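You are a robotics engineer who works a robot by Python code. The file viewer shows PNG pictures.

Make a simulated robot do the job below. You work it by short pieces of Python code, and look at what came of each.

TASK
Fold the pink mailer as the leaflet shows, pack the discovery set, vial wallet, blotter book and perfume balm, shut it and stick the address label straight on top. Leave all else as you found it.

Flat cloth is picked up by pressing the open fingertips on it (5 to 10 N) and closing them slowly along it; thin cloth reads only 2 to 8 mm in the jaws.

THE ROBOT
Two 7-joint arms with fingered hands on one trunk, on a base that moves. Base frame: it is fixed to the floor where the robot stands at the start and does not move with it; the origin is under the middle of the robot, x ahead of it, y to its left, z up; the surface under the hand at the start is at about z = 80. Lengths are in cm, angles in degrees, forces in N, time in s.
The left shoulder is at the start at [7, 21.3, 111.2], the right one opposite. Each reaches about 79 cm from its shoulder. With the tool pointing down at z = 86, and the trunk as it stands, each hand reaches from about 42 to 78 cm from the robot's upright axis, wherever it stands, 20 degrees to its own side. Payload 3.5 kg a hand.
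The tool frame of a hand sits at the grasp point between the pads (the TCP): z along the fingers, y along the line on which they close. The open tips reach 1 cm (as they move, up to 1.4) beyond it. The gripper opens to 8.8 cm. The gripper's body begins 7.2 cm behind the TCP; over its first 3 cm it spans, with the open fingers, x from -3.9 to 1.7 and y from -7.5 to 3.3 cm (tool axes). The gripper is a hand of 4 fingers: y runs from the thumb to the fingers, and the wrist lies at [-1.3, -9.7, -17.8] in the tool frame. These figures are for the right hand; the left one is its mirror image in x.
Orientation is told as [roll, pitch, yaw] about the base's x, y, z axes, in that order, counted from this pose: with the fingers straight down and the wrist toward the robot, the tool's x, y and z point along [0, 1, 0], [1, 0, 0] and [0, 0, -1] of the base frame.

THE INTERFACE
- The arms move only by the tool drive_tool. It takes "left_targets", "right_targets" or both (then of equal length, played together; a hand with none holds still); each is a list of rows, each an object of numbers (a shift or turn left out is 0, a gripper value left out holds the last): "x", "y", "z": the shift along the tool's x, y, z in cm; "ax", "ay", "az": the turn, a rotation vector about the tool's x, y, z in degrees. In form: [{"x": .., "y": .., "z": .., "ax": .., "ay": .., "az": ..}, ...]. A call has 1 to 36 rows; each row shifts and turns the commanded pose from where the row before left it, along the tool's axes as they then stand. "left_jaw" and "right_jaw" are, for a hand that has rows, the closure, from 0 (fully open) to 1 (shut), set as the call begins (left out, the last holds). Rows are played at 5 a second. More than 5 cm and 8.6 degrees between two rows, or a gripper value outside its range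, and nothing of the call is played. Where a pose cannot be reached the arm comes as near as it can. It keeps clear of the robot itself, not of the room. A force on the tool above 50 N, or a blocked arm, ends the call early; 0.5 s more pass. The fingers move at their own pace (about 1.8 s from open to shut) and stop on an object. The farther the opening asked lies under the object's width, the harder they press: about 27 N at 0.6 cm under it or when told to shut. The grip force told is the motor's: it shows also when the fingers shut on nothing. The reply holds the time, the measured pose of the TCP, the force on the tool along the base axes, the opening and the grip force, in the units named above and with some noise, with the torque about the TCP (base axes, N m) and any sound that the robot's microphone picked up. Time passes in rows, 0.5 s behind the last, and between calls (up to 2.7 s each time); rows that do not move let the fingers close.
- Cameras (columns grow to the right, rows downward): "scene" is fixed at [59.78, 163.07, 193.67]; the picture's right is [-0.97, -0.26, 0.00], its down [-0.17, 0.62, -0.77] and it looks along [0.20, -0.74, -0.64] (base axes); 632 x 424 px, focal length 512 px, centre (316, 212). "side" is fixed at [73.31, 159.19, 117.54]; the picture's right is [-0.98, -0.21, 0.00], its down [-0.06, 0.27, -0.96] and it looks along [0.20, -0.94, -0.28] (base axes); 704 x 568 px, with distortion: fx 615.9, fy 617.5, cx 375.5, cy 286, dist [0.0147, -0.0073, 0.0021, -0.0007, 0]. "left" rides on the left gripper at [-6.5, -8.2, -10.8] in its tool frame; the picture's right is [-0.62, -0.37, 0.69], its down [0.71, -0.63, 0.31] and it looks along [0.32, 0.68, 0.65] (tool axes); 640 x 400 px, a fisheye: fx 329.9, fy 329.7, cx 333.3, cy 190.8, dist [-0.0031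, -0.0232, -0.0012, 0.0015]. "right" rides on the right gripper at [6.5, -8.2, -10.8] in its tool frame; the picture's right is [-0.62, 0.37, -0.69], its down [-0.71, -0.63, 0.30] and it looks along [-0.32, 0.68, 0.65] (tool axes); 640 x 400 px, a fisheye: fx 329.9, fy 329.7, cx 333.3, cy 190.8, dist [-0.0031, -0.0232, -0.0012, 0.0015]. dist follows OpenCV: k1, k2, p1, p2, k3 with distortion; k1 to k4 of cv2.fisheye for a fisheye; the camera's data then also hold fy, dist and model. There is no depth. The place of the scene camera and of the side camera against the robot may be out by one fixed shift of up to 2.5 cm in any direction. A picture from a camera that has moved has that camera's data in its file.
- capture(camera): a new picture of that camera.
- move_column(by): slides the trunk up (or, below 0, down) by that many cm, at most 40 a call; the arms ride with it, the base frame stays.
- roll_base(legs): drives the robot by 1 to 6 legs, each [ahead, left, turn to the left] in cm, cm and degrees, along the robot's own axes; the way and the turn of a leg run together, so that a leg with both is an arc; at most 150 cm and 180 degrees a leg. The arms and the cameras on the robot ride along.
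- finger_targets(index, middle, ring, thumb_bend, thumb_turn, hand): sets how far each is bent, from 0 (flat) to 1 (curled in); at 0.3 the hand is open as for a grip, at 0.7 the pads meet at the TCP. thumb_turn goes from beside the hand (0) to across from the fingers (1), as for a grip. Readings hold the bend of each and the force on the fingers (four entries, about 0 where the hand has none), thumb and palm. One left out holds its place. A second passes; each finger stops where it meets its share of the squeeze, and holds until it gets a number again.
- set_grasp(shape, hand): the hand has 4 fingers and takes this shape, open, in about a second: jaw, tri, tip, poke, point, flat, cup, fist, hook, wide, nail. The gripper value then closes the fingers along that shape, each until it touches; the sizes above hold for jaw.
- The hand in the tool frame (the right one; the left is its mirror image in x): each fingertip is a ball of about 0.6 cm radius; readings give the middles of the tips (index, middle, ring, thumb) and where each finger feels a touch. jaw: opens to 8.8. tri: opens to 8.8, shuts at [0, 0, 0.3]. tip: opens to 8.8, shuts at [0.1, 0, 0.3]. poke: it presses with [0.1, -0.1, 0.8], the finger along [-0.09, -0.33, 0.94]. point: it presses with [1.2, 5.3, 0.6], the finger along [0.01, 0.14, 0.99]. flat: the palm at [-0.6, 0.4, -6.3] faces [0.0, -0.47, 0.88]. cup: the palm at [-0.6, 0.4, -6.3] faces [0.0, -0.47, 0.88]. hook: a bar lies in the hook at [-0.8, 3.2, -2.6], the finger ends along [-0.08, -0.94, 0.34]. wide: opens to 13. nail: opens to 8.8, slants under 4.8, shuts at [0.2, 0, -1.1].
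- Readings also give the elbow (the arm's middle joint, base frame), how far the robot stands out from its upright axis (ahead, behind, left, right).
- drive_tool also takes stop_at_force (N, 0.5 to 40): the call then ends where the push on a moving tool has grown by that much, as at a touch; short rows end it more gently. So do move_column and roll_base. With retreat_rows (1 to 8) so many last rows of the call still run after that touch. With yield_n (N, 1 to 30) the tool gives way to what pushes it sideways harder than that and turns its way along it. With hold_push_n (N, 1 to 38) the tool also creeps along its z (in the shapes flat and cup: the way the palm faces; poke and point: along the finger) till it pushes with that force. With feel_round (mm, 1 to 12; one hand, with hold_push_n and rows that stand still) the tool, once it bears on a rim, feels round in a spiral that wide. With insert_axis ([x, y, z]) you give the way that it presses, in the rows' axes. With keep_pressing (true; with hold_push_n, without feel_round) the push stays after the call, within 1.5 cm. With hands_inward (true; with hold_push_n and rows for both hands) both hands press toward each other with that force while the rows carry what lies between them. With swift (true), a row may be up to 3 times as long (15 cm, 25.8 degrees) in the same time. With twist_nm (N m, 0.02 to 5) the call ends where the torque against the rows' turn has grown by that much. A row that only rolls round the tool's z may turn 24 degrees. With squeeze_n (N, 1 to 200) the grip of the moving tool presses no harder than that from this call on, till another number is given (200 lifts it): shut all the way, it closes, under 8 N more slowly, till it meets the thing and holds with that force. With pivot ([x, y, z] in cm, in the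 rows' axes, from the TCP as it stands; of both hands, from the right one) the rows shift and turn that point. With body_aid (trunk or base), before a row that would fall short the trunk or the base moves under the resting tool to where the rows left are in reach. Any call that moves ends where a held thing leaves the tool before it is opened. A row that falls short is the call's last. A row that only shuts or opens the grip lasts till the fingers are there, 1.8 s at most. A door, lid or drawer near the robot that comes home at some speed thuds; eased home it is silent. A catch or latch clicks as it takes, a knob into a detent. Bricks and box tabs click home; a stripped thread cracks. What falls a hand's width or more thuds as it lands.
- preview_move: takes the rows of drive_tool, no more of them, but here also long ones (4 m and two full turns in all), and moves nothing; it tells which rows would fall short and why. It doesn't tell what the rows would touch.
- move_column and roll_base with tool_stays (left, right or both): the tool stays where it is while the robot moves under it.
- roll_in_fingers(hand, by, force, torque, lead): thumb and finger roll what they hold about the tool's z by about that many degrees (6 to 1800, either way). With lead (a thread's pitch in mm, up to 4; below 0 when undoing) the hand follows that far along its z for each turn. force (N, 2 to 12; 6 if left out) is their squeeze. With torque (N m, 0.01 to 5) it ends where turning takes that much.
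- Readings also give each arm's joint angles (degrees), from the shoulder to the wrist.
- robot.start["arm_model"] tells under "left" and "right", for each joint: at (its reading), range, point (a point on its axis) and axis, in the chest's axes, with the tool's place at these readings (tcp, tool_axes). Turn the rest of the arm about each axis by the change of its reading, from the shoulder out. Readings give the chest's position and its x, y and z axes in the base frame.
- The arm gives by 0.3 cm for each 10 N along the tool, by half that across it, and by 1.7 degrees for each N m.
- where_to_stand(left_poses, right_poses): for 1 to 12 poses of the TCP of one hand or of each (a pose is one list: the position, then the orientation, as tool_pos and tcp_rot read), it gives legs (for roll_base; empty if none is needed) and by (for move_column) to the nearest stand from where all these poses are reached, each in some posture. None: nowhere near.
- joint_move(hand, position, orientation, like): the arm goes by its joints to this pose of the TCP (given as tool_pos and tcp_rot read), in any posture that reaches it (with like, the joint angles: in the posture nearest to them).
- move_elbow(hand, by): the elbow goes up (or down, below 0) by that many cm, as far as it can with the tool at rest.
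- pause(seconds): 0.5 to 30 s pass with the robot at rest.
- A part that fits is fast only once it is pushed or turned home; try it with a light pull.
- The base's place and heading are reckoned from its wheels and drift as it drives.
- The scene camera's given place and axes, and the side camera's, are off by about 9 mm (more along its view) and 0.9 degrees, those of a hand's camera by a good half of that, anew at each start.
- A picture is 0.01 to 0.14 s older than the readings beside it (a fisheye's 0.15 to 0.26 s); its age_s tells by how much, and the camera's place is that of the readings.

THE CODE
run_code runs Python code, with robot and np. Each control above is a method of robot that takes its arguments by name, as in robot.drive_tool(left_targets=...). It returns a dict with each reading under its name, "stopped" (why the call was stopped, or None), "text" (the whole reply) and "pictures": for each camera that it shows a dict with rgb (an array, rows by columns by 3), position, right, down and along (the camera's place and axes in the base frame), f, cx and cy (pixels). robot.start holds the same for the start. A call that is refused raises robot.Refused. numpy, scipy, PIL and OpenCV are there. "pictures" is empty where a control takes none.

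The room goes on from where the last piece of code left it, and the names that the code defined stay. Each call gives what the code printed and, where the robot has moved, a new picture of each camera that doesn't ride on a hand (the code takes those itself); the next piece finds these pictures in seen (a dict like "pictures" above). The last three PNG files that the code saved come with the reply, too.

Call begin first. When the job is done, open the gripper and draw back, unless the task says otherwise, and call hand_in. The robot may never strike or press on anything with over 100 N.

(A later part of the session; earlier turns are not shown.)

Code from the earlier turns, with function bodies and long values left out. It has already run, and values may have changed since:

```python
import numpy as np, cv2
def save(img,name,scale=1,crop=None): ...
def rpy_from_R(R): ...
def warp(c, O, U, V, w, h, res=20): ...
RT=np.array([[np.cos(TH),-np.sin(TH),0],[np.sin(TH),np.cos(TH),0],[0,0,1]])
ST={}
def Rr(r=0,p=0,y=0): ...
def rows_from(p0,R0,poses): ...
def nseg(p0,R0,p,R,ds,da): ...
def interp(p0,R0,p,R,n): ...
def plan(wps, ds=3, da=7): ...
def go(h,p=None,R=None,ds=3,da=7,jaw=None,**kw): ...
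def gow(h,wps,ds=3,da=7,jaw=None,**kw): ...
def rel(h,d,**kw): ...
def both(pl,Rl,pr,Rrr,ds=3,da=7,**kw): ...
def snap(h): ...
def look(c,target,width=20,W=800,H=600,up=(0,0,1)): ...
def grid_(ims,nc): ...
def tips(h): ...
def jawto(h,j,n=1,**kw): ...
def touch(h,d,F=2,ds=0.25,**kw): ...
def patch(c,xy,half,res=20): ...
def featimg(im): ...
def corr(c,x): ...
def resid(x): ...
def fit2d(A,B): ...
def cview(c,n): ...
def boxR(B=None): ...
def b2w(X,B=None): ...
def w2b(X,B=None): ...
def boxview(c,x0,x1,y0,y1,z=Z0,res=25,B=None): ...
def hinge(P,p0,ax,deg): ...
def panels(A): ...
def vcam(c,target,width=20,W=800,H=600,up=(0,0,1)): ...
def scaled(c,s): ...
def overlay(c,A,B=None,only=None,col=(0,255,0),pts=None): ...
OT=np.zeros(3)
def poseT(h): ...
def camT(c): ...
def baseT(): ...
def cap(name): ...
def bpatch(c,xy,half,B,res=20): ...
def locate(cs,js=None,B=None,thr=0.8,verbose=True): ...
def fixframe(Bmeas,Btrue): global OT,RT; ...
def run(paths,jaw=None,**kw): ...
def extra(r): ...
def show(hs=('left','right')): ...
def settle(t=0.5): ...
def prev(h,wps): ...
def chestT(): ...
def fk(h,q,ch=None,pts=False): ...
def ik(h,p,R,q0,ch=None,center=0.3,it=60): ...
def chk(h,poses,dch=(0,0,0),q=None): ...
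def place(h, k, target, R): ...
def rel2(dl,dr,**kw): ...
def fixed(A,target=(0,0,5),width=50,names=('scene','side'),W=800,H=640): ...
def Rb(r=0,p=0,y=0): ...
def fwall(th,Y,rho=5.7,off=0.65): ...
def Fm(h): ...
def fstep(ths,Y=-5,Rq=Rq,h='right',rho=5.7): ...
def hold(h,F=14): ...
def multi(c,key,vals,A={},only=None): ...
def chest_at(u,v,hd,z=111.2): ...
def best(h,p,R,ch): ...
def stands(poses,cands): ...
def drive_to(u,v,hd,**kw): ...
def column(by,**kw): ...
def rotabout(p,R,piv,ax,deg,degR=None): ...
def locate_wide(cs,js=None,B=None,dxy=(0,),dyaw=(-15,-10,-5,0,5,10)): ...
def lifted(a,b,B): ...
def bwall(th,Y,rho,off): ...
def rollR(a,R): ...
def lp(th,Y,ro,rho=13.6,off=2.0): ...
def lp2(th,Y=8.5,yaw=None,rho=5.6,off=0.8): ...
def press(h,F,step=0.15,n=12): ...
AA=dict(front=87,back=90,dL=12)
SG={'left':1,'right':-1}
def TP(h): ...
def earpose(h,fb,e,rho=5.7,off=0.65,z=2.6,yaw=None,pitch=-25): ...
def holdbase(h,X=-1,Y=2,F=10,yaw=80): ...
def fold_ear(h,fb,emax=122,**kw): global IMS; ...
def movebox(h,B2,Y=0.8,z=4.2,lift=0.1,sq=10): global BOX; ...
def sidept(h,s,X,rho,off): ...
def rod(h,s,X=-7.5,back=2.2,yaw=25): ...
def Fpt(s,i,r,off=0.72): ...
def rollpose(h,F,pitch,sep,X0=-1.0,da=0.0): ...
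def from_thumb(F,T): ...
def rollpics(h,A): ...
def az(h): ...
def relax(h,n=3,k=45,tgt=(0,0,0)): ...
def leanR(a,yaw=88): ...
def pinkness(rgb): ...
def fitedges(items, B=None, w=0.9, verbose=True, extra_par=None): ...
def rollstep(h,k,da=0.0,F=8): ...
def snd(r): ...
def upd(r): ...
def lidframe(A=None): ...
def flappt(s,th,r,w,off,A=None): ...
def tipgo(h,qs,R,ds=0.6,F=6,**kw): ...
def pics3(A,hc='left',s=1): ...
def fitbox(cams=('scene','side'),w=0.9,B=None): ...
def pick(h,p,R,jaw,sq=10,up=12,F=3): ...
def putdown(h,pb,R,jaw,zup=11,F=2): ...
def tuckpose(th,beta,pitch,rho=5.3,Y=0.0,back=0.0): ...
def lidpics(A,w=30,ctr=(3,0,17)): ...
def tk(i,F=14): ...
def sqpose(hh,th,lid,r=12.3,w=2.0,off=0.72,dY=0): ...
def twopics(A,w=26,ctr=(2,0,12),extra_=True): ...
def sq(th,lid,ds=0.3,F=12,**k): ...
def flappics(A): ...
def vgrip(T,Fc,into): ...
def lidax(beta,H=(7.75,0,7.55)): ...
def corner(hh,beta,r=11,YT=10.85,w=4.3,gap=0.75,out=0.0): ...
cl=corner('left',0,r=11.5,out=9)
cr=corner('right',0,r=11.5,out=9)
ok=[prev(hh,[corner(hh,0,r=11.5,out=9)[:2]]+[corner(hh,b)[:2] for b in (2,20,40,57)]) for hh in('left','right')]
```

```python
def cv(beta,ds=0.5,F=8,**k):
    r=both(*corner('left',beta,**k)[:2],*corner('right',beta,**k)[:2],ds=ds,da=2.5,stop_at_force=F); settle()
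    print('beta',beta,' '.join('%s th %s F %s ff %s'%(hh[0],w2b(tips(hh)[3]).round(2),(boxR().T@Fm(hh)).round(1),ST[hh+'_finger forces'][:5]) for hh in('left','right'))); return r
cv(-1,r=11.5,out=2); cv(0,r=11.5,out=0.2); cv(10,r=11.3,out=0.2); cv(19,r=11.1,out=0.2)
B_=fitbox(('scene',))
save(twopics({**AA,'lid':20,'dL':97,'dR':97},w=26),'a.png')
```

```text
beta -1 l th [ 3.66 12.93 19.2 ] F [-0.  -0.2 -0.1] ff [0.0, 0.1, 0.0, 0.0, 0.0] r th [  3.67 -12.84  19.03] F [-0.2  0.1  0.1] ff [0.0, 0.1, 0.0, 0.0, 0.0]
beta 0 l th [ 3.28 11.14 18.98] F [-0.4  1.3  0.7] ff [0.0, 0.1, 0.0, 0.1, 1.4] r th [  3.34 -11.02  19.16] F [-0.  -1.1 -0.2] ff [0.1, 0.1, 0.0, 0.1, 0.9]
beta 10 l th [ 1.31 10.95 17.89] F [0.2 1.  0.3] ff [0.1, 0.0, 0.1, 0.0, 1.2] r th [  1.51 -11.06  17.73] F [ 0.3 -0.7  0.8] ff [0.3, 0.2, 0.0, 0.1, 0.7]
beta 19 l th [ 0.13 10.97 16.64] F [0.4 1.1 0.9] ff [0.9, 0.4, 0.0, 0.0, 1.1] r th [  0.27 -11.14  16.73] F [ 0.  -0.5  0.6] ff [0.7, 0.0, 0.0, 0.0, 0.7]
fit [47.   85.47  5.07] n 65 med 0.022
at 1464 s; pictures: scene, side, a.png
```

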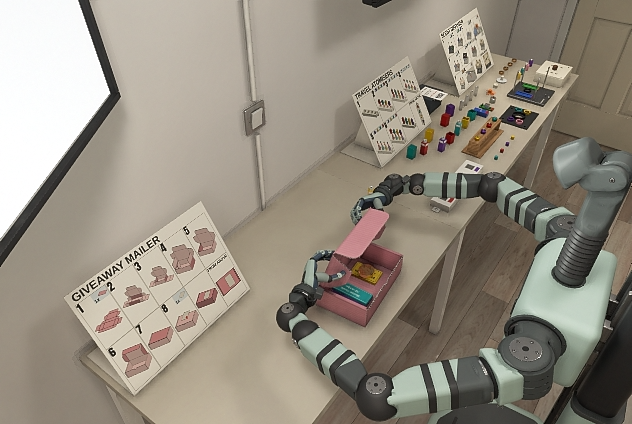

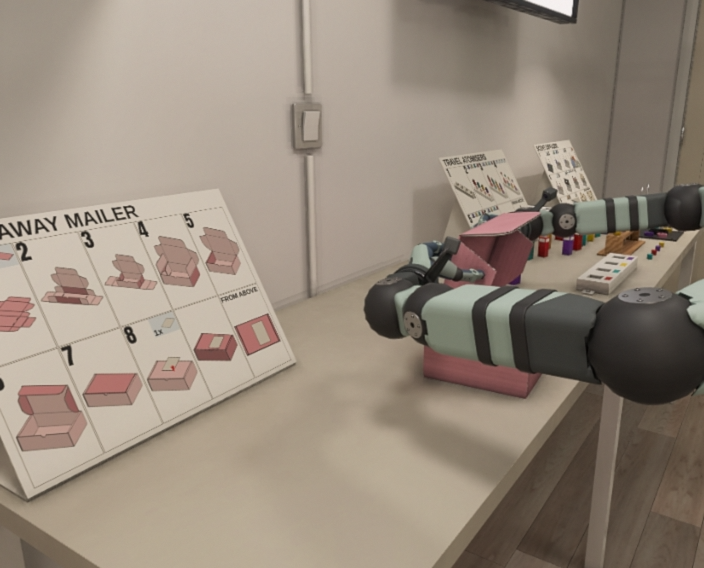

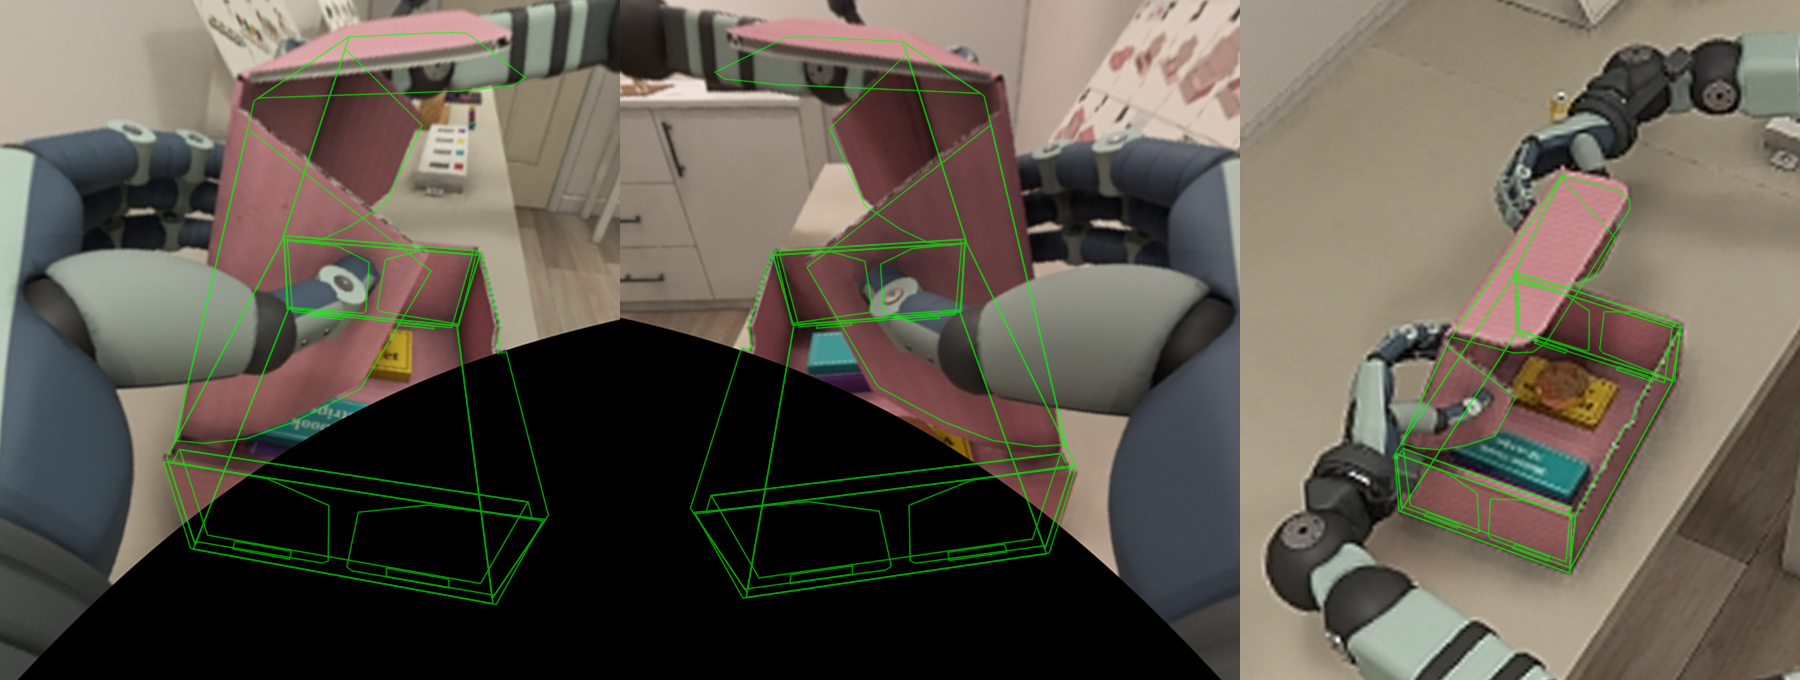

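```python
BOX=B_
def elb(hh): return (RT.T@np.array(ST[hh+'_elbow'])+OT).round(0)
cv(21,r=11.1,out=0.0,F=4); cv(29,r=11.0,out=0.0,F=4); cv(37,r=10.9,out=0.0,F=4); cv(46,r=10.8,out=0.0,F=4)
print(ST['left_elbow'],ST['right_elbow'])
B_=fitbox(('scene',))
save(twopics({**AA,'lid':45,'dL':99,'dR':99},w=26,ctr=(0,0,10)),'a.png')
```

```text
beta 21 l th [-0.37 11.01 16.26] F [0.1 0.5 1.1] ff [0.8, 0.0, 0.0, 0.0, 1.2] r th [ -0.34 -10.74  16.36] F [ 0.9 -1.4  0.7] ff [0.9, 0.0, 0.0, 0.0, 1.3]
beta 29 l th [-1.43 10.82 15.02] F [0.4 2.1 1.4] ff [1.0, 0.0, 0.0, 0.0, 1.5] r th [ -1.37 -10.67  15.17] F [ 0.6 -0.8  0.9] ff [1.0, 0.0, 0.1, 0.1, 0.9]
beta 37 l th [-2.37 10.93 13.67] F [0.1 1.3 0.8] ff [1.2, 0.1, 0.0, 0.0, 0.9] r th [ -2.28 -10.98  13.62] F [ 0.2 -1.1  0.6] ff [0.7, 0.0, 0.1, 0.1, 0.8]
beta 46 l th [-3.07 10.9  11.95] F [0.1 1.5 2.2] ff [1.3, 0.0, 0.0, 0.0, 1.5] r th [ -2.92 -10.85  12.03] F [-0.3 -1.1  0.4] ff [0.1, 0.0, 0.0, 0.1, 1.2]
[59.9, 110.74, 99.77] [38.38, 30.77, 100.06]
fit [46.52 85.32  4.46] n 48 med 0.015
at 1471 s; pictures: scene, side, a.png
```

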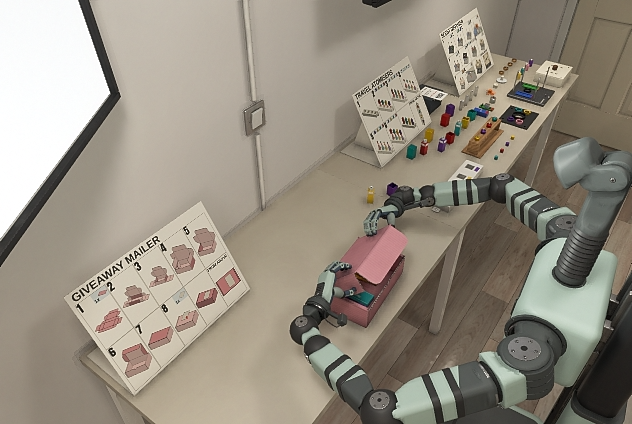

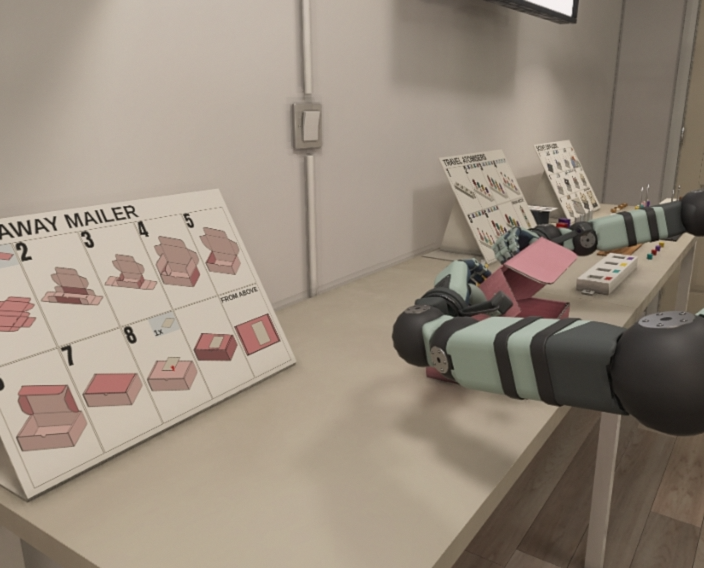

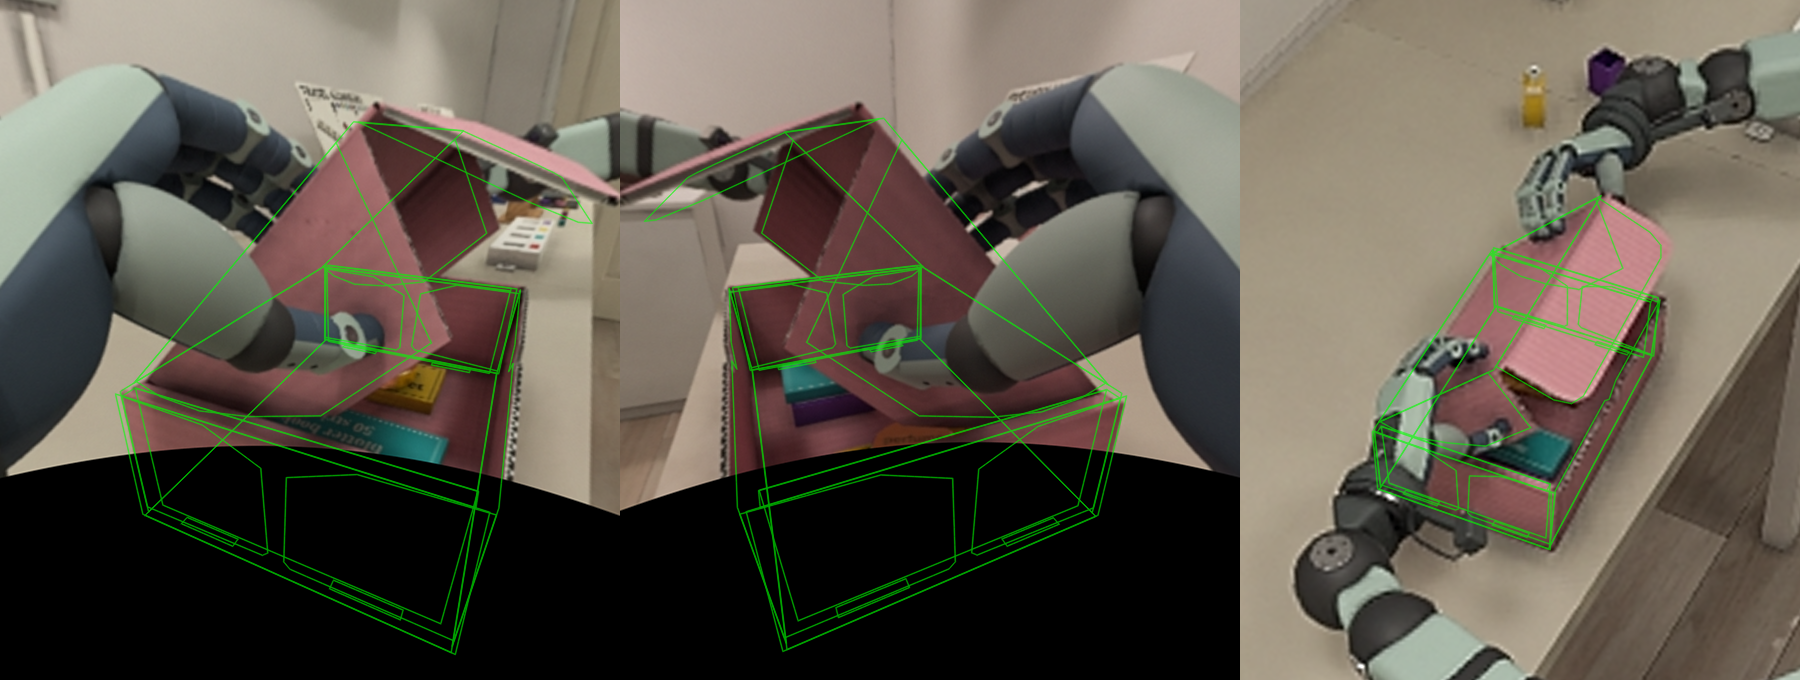

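```python
BOX=B_
cv(51,r=11.0,out=0.0,F=4); cv(57,r=11.0,out=0.1,F=4)
B_=fitbox(('scene',))
save(twopics({**AA,'lid':56,'dL':99,'dR':99},w=26,ctr=(0,0,10)),'a.png')
```

```text
beta 51 l th [-3.64 10.96 10.97] F [1.2 1.5 0.7] ff [1.2, 0.0, 0.0, 0.1, 0.9] r th [ -3.54 -10.81  11.1 ] F [ 0.1 -1.2  0.9] ff [0.4, 0.0, 0.0, 0.0, 0.9]
beta 57 l th [-3.79 10.82  9.72] F [-0.3  1.6  1.4] ff [0.8, 0.0, 0.0, 0.1, 1.3] r th [ -3.94 -10.77   9.8 ] F [ 0.2 -1.3  0.9] ff [0.8, 0.1, 0.0, 0.0, 1.2]
fit [45.94 85.26  4.05] n 47 med 0.024
at 1474 s; pictures: scene, side, a.png
```

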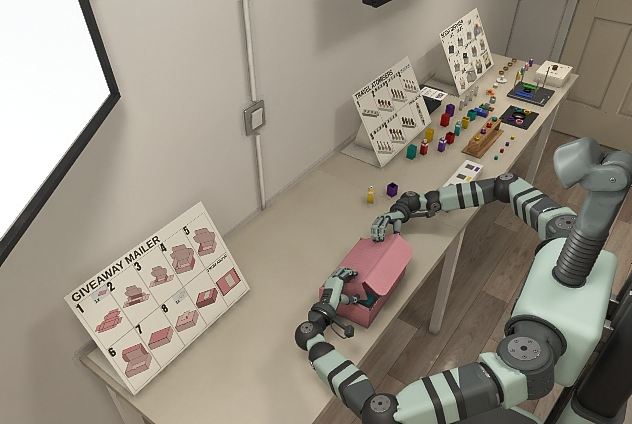

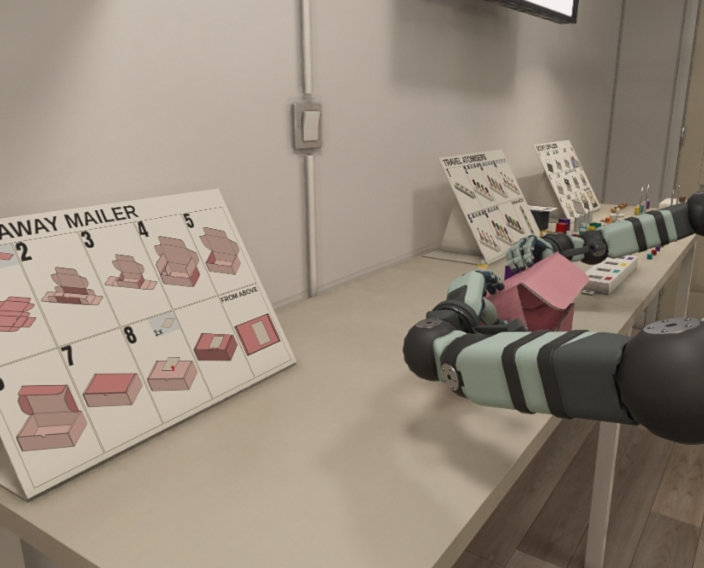

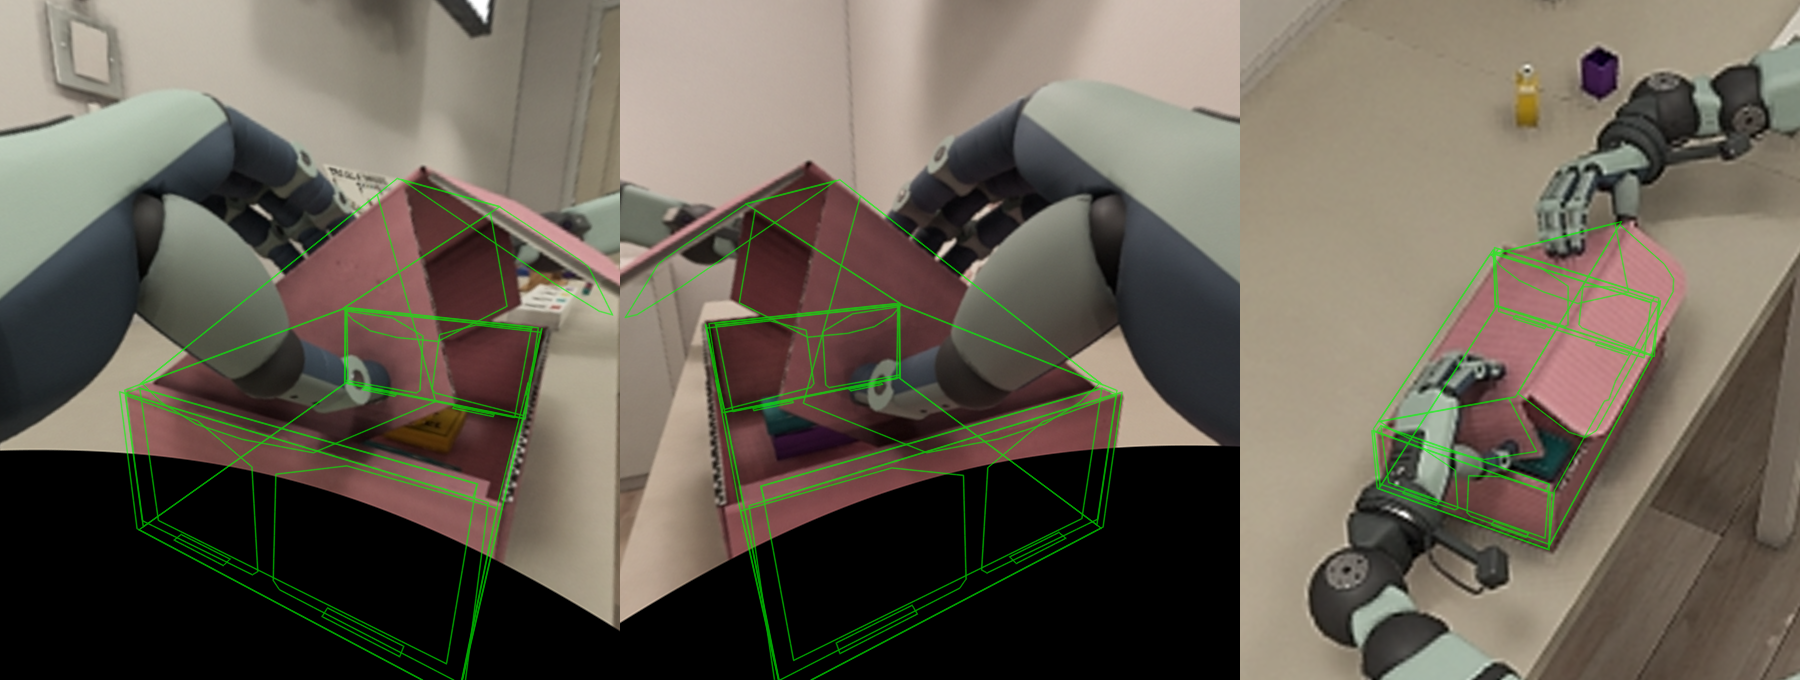

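```python
BOX=B_
def corner2(hh,beta,r=11,psi=0,gap=0.75,YF=7.85):
    H,er,ni=lidax(beta); Y=np.array([0,SG[hh],0.]); a=np.radians(31.5+psi)
    Fc=H+r*er-gap*ni+YF*Y; T=Fc+5.93*(np.cos(a)*ni+np.sin(a)*Y)
    return vgrip(T,Fc,ni*np.sin(a)-Y*np.cos(a))
def cv2_(beta,ds=0.5,F=8,**k):
    r=both(*corner2('left',beta,**k)[:2],*corner2('right',beta,**k)[:2],ds=ds,da=2.5,stop_at_force=F); settle()
    print('beta',beta,' '.join('%s ix %s F %s ff %s'%(hh[0],w2b(tips(hh)[0]).round(2),(boxR().T@Fm(hh)).round(1),ST[hh+'_finger forces'][:5]) for hh in('left','right'))); return r
ok=[prev(hh,[corner2(hh,57,r=10.5,psi=p)[:2] for p in (15,30,45)]+[corner2(hh,72,r=10.2,psi=45)[:2]]) for hh in('left','right')]
if all(ok):
    cv2_(57,r=10.5,psi=15,F=5); cv2_(58,r=10.4,psi=30,F=5); cv2_(60,r=10.3,psi=45,F=5); cv2_(72,r=10.0,psi=45,F=5)
B_=fitbox(('scene',))
save(twopics({**AA,'lid':71,'dL':90,'dR':90},w=26,ctr=(0,0,9)),'a.png')
```

```text
PREV every row is in reach
PREV every row is in reach
beta 57 l ix [-1.19  8.03 14.06] F [ 0.8 -0.6  0.8] ff [0.8, 0.1, 0.0, 0.0, 0.1] r ix [-1.13 -7.95 14.15] F [-0.3  0.7  0.7] ff [0.6, 0.0, 0.1, 0.0, 0.0]
beta 58 l ix [-1.08  7.84 13.94] F [0.1 0.  0.4] ff [0.1, 0.1, 0.0, 0.0, 0.1] r ix [-1.06 -7.64 13.95] F [0.1 0.5 1.1] ff [0.0, 0.8, 0.0, 0.0, 0.0]
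beta 60 l ix [-1.25  8.04 13.62] F [0.5 0.1 0.1] ff [0.0, 1.3, 0.1, 0.1, 0.0] r ix [-1.26 -7.86 13.76] F [ 0.4 -0.3  0.5] ff [0.1, 0.8, 0.0, 0.0, 0.0]
beta 72 l ix [-2.11  7.95 11.34] F [-0.3 -0.2  0.4] ff [0.0, 0.1, 0.0, 0.0, 0.0] r ix [-2.   -7.8  11.31] F [0.4 0.4 1.8] ff [0.1, 1.8, 0.0, 0.0, 0.1]
fit [45.55 86.25 17.26] n 7 med 0.015
at 1484 s; pictures: scene, side, a.png
```

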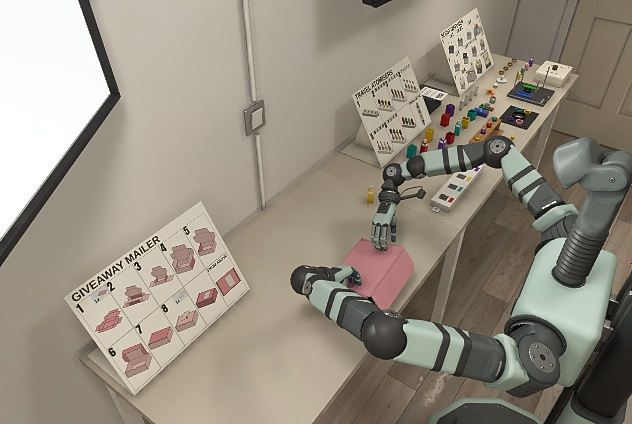

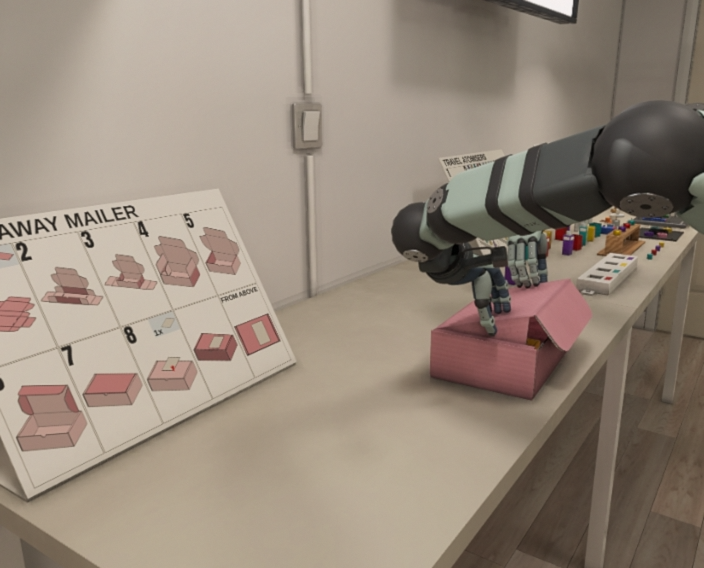

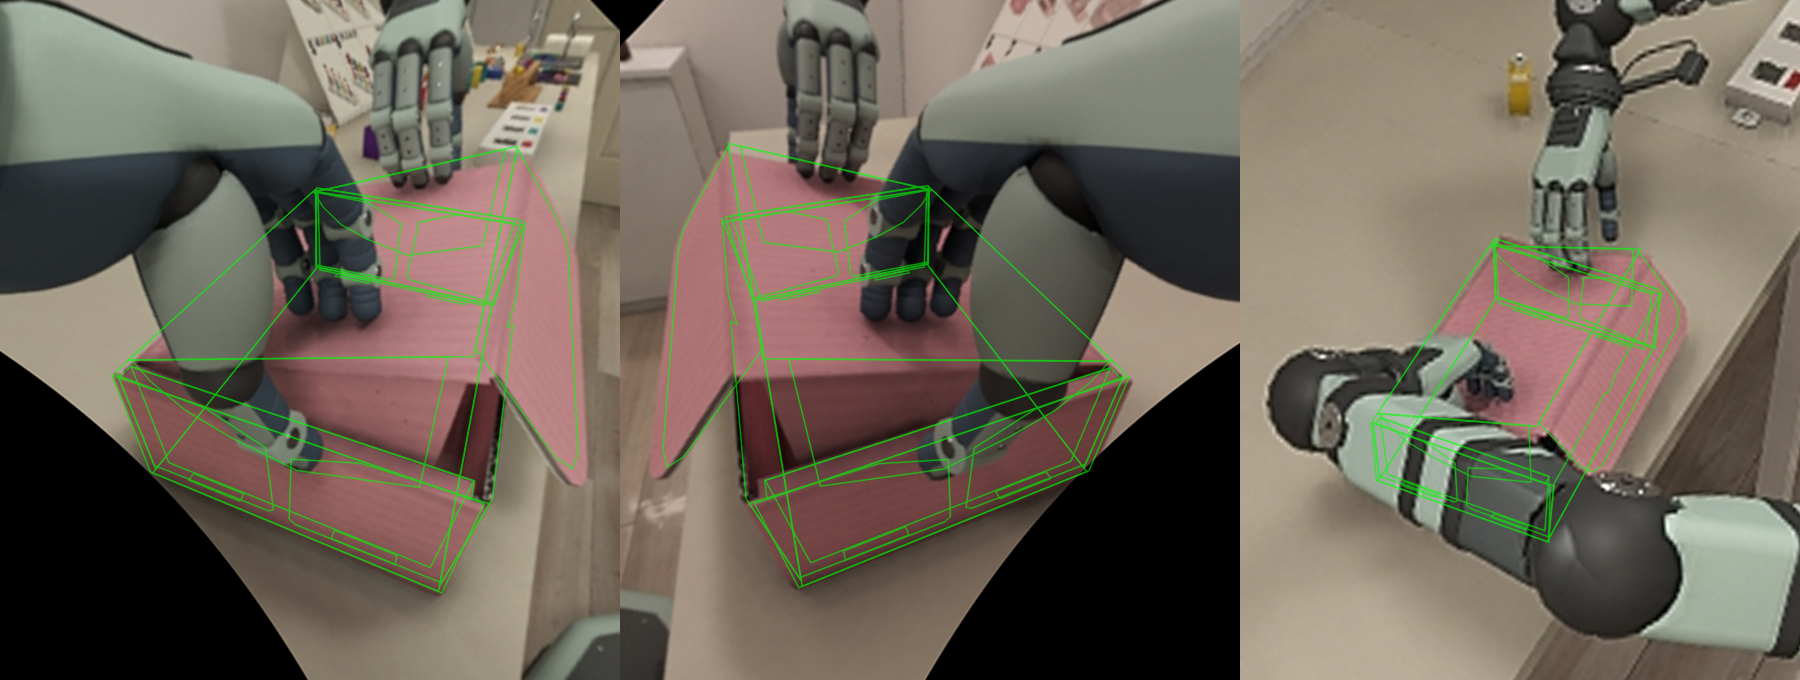

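```python
cv2_(60,r=10.3,psi=45); cv2_(48,r=10.5,psi=45); cv2_(36,r=10.8,psi=45)
both(poseT('left')[0]+boxR()@[-2,14,2],Rb(0,-35,-75),poseT('right')[0]+boxR()@[-2,-14,2],Rb(0,-35,75),ds=2); settle(1)
SEG=[([-7.4,11.87,0.0],[7.4,11.87,0.0]),([-7.8,-11.5,0.0],[-7.8,11.5,0.0])]
SEGR=[([-7.4,-11.87,0.0],[7.4,-11.87,0.0]),SEG[1]]
B_=fitedges([(cap('scene'),SEG),(cap('left'),SEG[:1]),(cap('right'),SEGR[:1])]); 
AA.update(dL=90,dR=90,lid=48)
save(twopics(AA,w=30,ctr=(0,0,9)),'a.png')
```

```text
beta 60 l ix [-1.21  7.94 13.48] F [ 0.2 -0.1  0.2] ff [0.0, 0.0, 0.0, 0.1, 0.0] r ix [-1.38 -7.85 13.67] F [-0.  -0.   0.1] ff [0.1, 0.1, 0.0, 0.0, 0.0]
beta 48 l ix [ 0.04  7.95 15.51] F [-0.4  0.5  0.4] ff [0.0, 0.1, 0.1, 0.0, 0.0] r ix [ 0.3  -7.82 15.44] F [-0.  -0.4 -0.1] ff [0.1, 0.0, 0.1, 0.1, 0.0]
  >> left hand out of reach, approached as far as the arm can: row 3 (row 3: the arm would meet the robot's body; short by 0.4 cm and 2.0 degrees)
beta 36 l ix [ 0.56  7.86 16.14] F [ 0.1 -0.5  0.1] ff [0.0, 0.1, 0.1, 0.0, 0.0] r ix [ 1.34 -7.77 16.53] F [ 0.1 -0.4  0.2] ff [0.0, 0.0, 0.0, 0.1, 0.1]
fit [45.63 85.27  2.18] n 93 med 0.06
at 1497 s; pictures: scene, side, a.png
```

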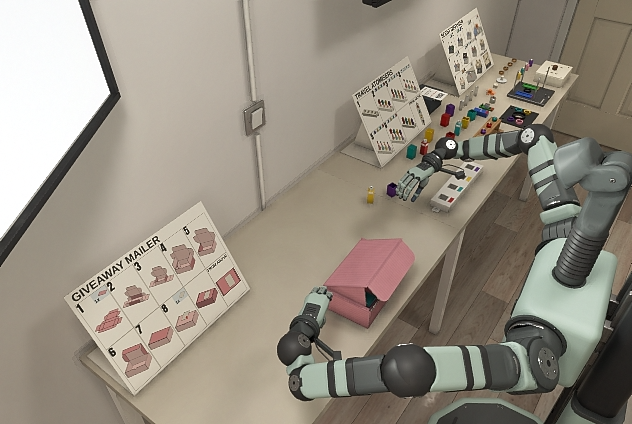

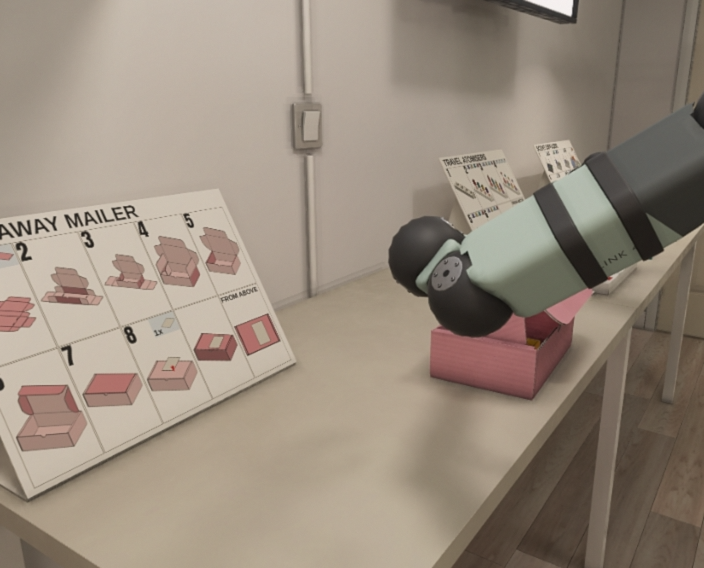

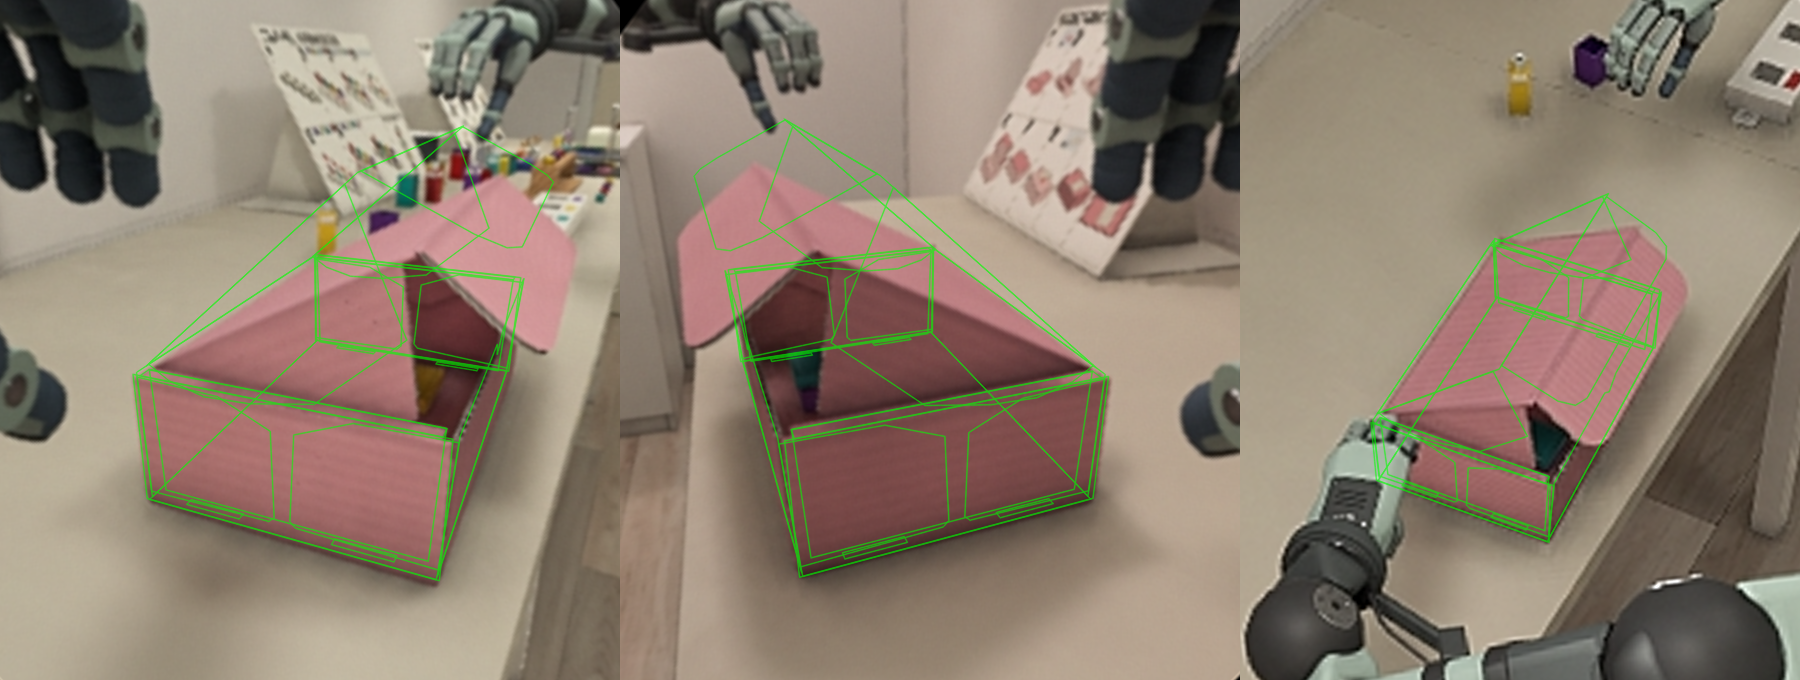

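```python
print(ST['left_joint angles'],ST['right_joint angles'])
BOX=B_
AA.update(back=91,lid=63,tuck=68)
cL=cap('left'); cR=cap('right')
save(np.hstack([multi(vcam(cL,b2w([-2,10,9]),24,850,700),'lid',[60,63,66],AA,only=['lid','tuck','front','sL','back']),multi(vcam(cR,b2w([-2,-10,9]),24,850,700),'lid',[60,63,66],AA,only=['lid','tuck','front','sR','back'])]),'a.png')
```

```text
[132.7, 44.6, 0.1, 80.5, -66.6, -46.2, -55.4] [134.9, 47.2, 1.0, 81.9, -62.3, -48.2, -57.3]
at 1497 s; pictures: a.png
```

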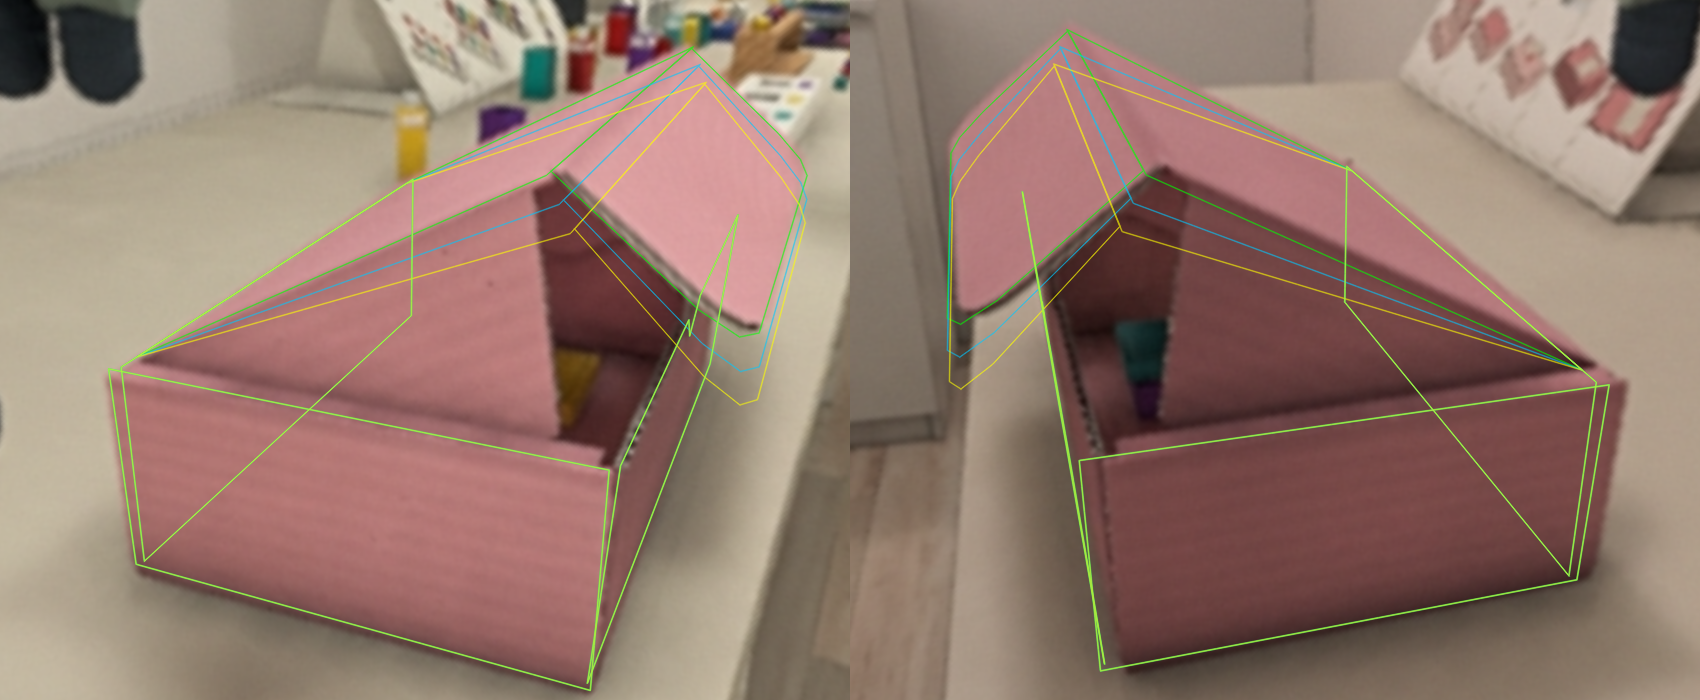

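```python
def sideseg(s): return [([-7.4,s*11.87,0.15],[7.4,s*11.87,0.15]),([7.8,s*11.85,0.5],[7.8,s*11.85,7.2])]
BOX=np.array([45.94,85.26,4.05])
BOX=fitedges([(cL,sideseg(1)),(cR,sideseg(-1))],w=0.6)
AA.update(lid=60)
save(np.hstack([overlay(vcam(cL,b2w([-2,10,7]),26,850,700),AA,only=['lid','tuck','front','sL','back']),overlay(vcam(cR,b2w([-2,-10,7]),26,850,700),AA,only=['lid','tuck','front','sR','back'])]),'a.png')
HH=(7.55,0,7.6); LL=14.95
def tuckv(beta,th,rho=3.8,gapF=0.75,sep=6.0,Y=0.0):
    H,er,ni=lidax(beta,HH); C=H+LL*er+[0,Y,0]; t=np.radians(beta+th)
    d=np.array([-np.sin(t),0,np.cos(t)]); no=np.array([np.cos(t),0,np.sin(t)])
    T=C+rho*d+0.72*no
    # finger centre: gapF over the lid, at distance sep from the thumb
    Q=C-gapF*ni-T; b=Q@er; s=b+np.sqrt(max(b*b-Q@Q+sep*sep,0)); Fc=C-gapF*ni-s*er
    p,R,j=vgrip(T,Fc,-er+d); return p,R,j,T,Fc,s
for b,t in ((60,60),(60,68),(59,85),(58,103),(65,103),(72,103)):
    p,R,j,T,Fc,s=tuckv(b,t); print(b,t,rpy_from_R(R).round(0),round(j,2),'T',T.round(1),'F',Fc.round(1),round(s,1),'wrist',w2b(p+R@[-1.3,-9.7,-17.8]).round(1),'cam',w2b(p+R@[6.5,-8.2,-10.8]).round(1))
```

```text
fit [45.91 85.18  3.77] n 60 med 0.029
60 60 [ 0. -8.  4.] 0.46 T [-9.   0.  13.8] F [-3.1  0.  14.6] 2.2 wrist [-18.1  -1.3  30.8] cam [-15.7   6.5  24. ]
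60 68 [  0. -12.   4.] 0.46 T [-8.8  0.  13.3] F [-3.   0.  14.5] 2.4 wrist [-19.1  -1.3  29.6] cam [-16.2   6.5  23. ]
59 85 [  0. -17.   4.] 0.46 T [-8.1  0.  12.6] F [-2.3  0.  14.4] 3.0 wrist [-19.8  -1.3  27.9] cam [-16.3   6.5  21.7]
58 103 [  0. -18.   4.] 0.46 T [-7.   0.  12.2] F [-1.3  0.  14. ] 4.0 wrist [-19.1  -1.3  27.2] cam [-15.4   6.5  21. ]
65 103 [  0. -25.   4.] 0.46 T [-7.5  0.  10.4] F [-2.1  0.  12.9] 4.0 wrist [-21.3  -1.3  23.8] cam [-16.9   6.5  18.1]
72 103 [  0. -32.   4.] 0.46 T [-7.7  0.   8.5] F [-2.6  0.  11.7] 4.0 wrist [-23.   -1.3  20.2] cam [-18.    6.5  15.1]
at 1497 s; pictures: a.png
```

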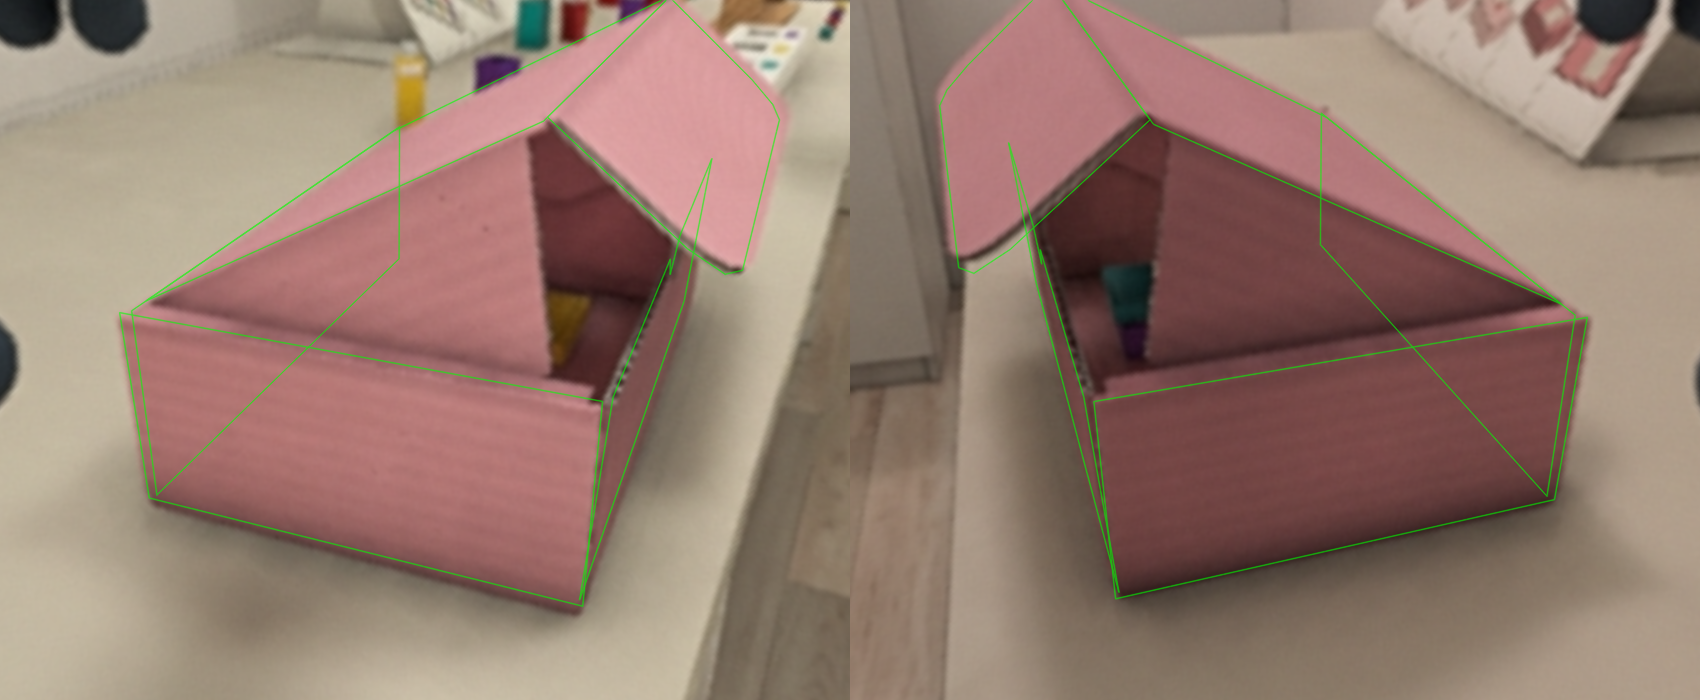

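```python
def backstop(dx=0.0,z=4.3,Y=1.5,yaw=-100):
    R=Rb(0,0,yaw); return place('left',TP('left'),b2w([7.8+0.7+dx,Y,z]),R),R
ps=[('left',)+backstop(),('left',)+backstop(2,13)]+[('right',)+tuckv(b,t)[:2] for b,t in ((60,60),(58,103),(72,103))]+[('right',b2w([-3,0,8.5]),Rb(0,-20,0))]
stands(ps,[(u,v,hd,z) for u in (-4,-8) for v in (78,86) for hd in (0,-15,-25) for z in (110,)])
```

```text
(-4, 78, 0, 110)  l:40 l:35 r:13 r: 8 r: 5 r:14
(-4, 78, -15, 110)  l:55 l:50 r: 4 r: 8 r:14 r:16
(-4, 78, -25, 110)  l:43 l:33 r:X5 r:X1 r: 9 r: 6
(-4, 86, 0, 110)  l:32 l:28 r:18 r:16 r:10 r:18
(-4, 86, -15, 110)  l:59 l:54 r:14 r:12 r:21 r:21
(-4, 86, -25, 110)  l:53 l:42 r:11 r: 7 r:25 r:16
(-8, 78, 0, 110)  l:X1 l:X2 r:13 r:11 r:14 r:20
(-8, 78, -15, 110)  l:52 l:40 r: 5 r: 5 r:19 r:13
(-8, 78, -25, 110)  l:52 l:44 r:X6 r:X3 r: 9 r: 4
(-8, 86, 0, 110)  l:X1 l:X2 r:25 r:21 r:19 r:21
(-8, 86, -15, 110)  l:51 l:44 r:14 r:13 r:30 r:21
(-8, 86, -25, 110)  l:55 l:49 r:10 r: 7 r:25 r:16
at 1497 s; pictures: none, as the robot has not moved
```

```python
both(b2w([-2,30,21]),Rb(0,-15,-70),b2w([-4,-24,22]),Rb(0,-15,50))
drive_to(-9,88,-10)
upd(robot.set_grasp(shape='point',hand='left')); show()
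wl=[backstop(3,16,Y=16),backstop(1.5,16),backstop(1.5),backstop(0)]
wr=[(b2w([-9,-8,22]),Rb(0,-8,10)),(tuckv(60,58)[0]+[0,0,4],tuckv(60,58)[1])]+[tuckv(b,t)[:2] for b,t in ((60,60),(58,103),(72,103))]
prev('left',wl); prev('right',wr); print(ST['left_joint angles'],ST['right_joint angles'])
```

```text
base [ -9.33  88.19 -10.25]
left p [ 46.81 108.19 101.14] rpy [ -0. -15. -81.] F [ 0.2  0.2 -0.1] op 0.0 ff [0.0, 0.1, 0.1, 0.0, 0.0, 0.0] 
right p [ 34.55  55.7  101.85] rpy [  0.1 -15.2  39.3] F [-1.2  0.3  0.3] op 4.91 ff [0.0, 0.0, 0.0, 0.0, 0.0, 0.0] 
PREV left hand would fall short: row 1 (row 1: the arm is stretched; short by 0.9 cm and 2.0 degrees; another posture of the arm reaches the last pose; with body_aid the robot looks for a place from which the rows are in reach)
PREV right hand would fall short: row 2, 3, 4, 5, 6 (row 2: the arm would meet the robot's body; short by 6.4 cm and 8.0 degrees; another posture of the arm reaches the last pose; with body_aid the robot looks for a place from which the rows are in reach)
[146.2, 35.9, -11.8, 77.4, -59.2, -54.9, -49.8] [166.6, 22.4, -21.8, 110.8, -41.3, -27.3, -51.8]
at 1502 s; pictures: scene, side
```

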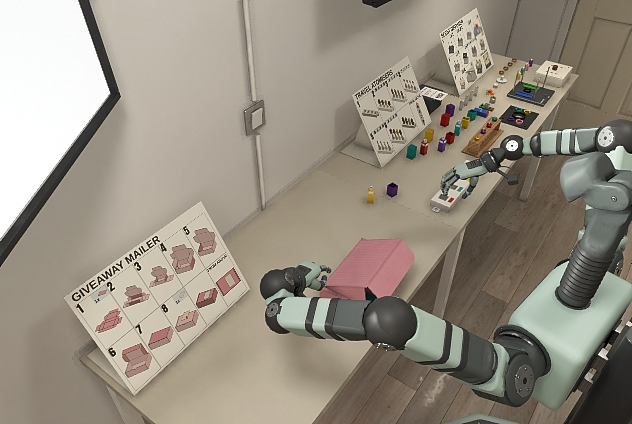

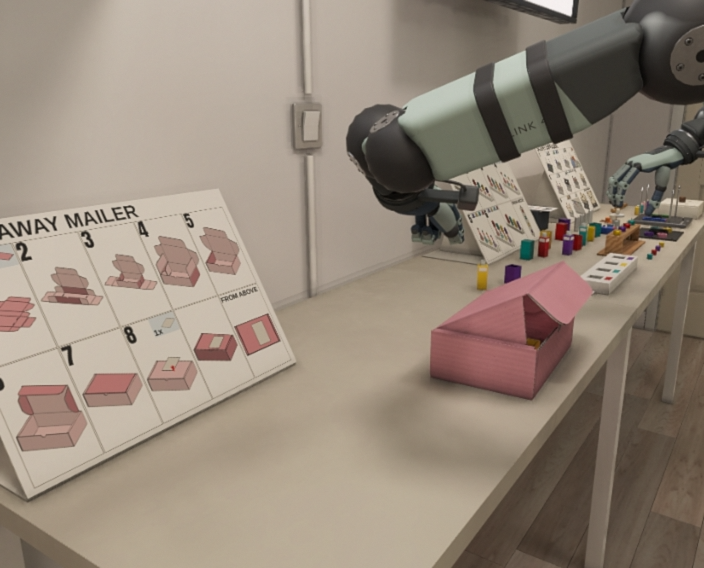

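```python
for hh in ('right','left'):
    print(hh,ST[hh+'_elbow'])
    r=upd(robot.move_elbow(hand=hh,by=-10)); extra(r); print(ST[hh+'_elbow'],ST[hh+'_joint angles'])
wl=[backstop(1.5,16,Y=9,yaw=-92),backstop(1.5,14),backstop(1.5),backstop(0)]
prev('left',wl); prev('right',wr); show()
```

```text
right [19.87, 47.73, 131.43]
  >> right hand out of reach, approached as far as the arm can: row 1
[18.25, 46.97, 130.5] [168.4, 26.5, -17.9, 111.3, -34.3, -28.6, -54.2]
left [61.84, 107.44, 123.75]
[63.95, 114.12, 115.17] [127.0, 60.5, 66.9, 77.2, 60.4, -54.4, -122.9]
PREV every row is in reach
PREV right hand would fall short: row 2, 3, 4, 5, 6 (row 2: the arm would meet the robot's body; short by 6.4 cm and 8.0 degrees; another posture of the arm reaches the last pose; with body_aid the robot looks for a place from which the rows are in reach)
left p [ 46.8  108.22 101.09] rpy [ -0. -15. -81.] F [-0.  -0.5  0.4] op 0.0 ff [0.0, 0.0, 0.0, 0.1, 0.0, 0.0] 
right p [ 34.58  55.72 101.85] rpy [  0.  -15.2  39.2] F [-0.2 -0.2  0.5] op 4.91 ff [0.1, 0.0, 0.1, 0.1, 0.0, 0.0]
at 1505 s; pictures: scene, side
```

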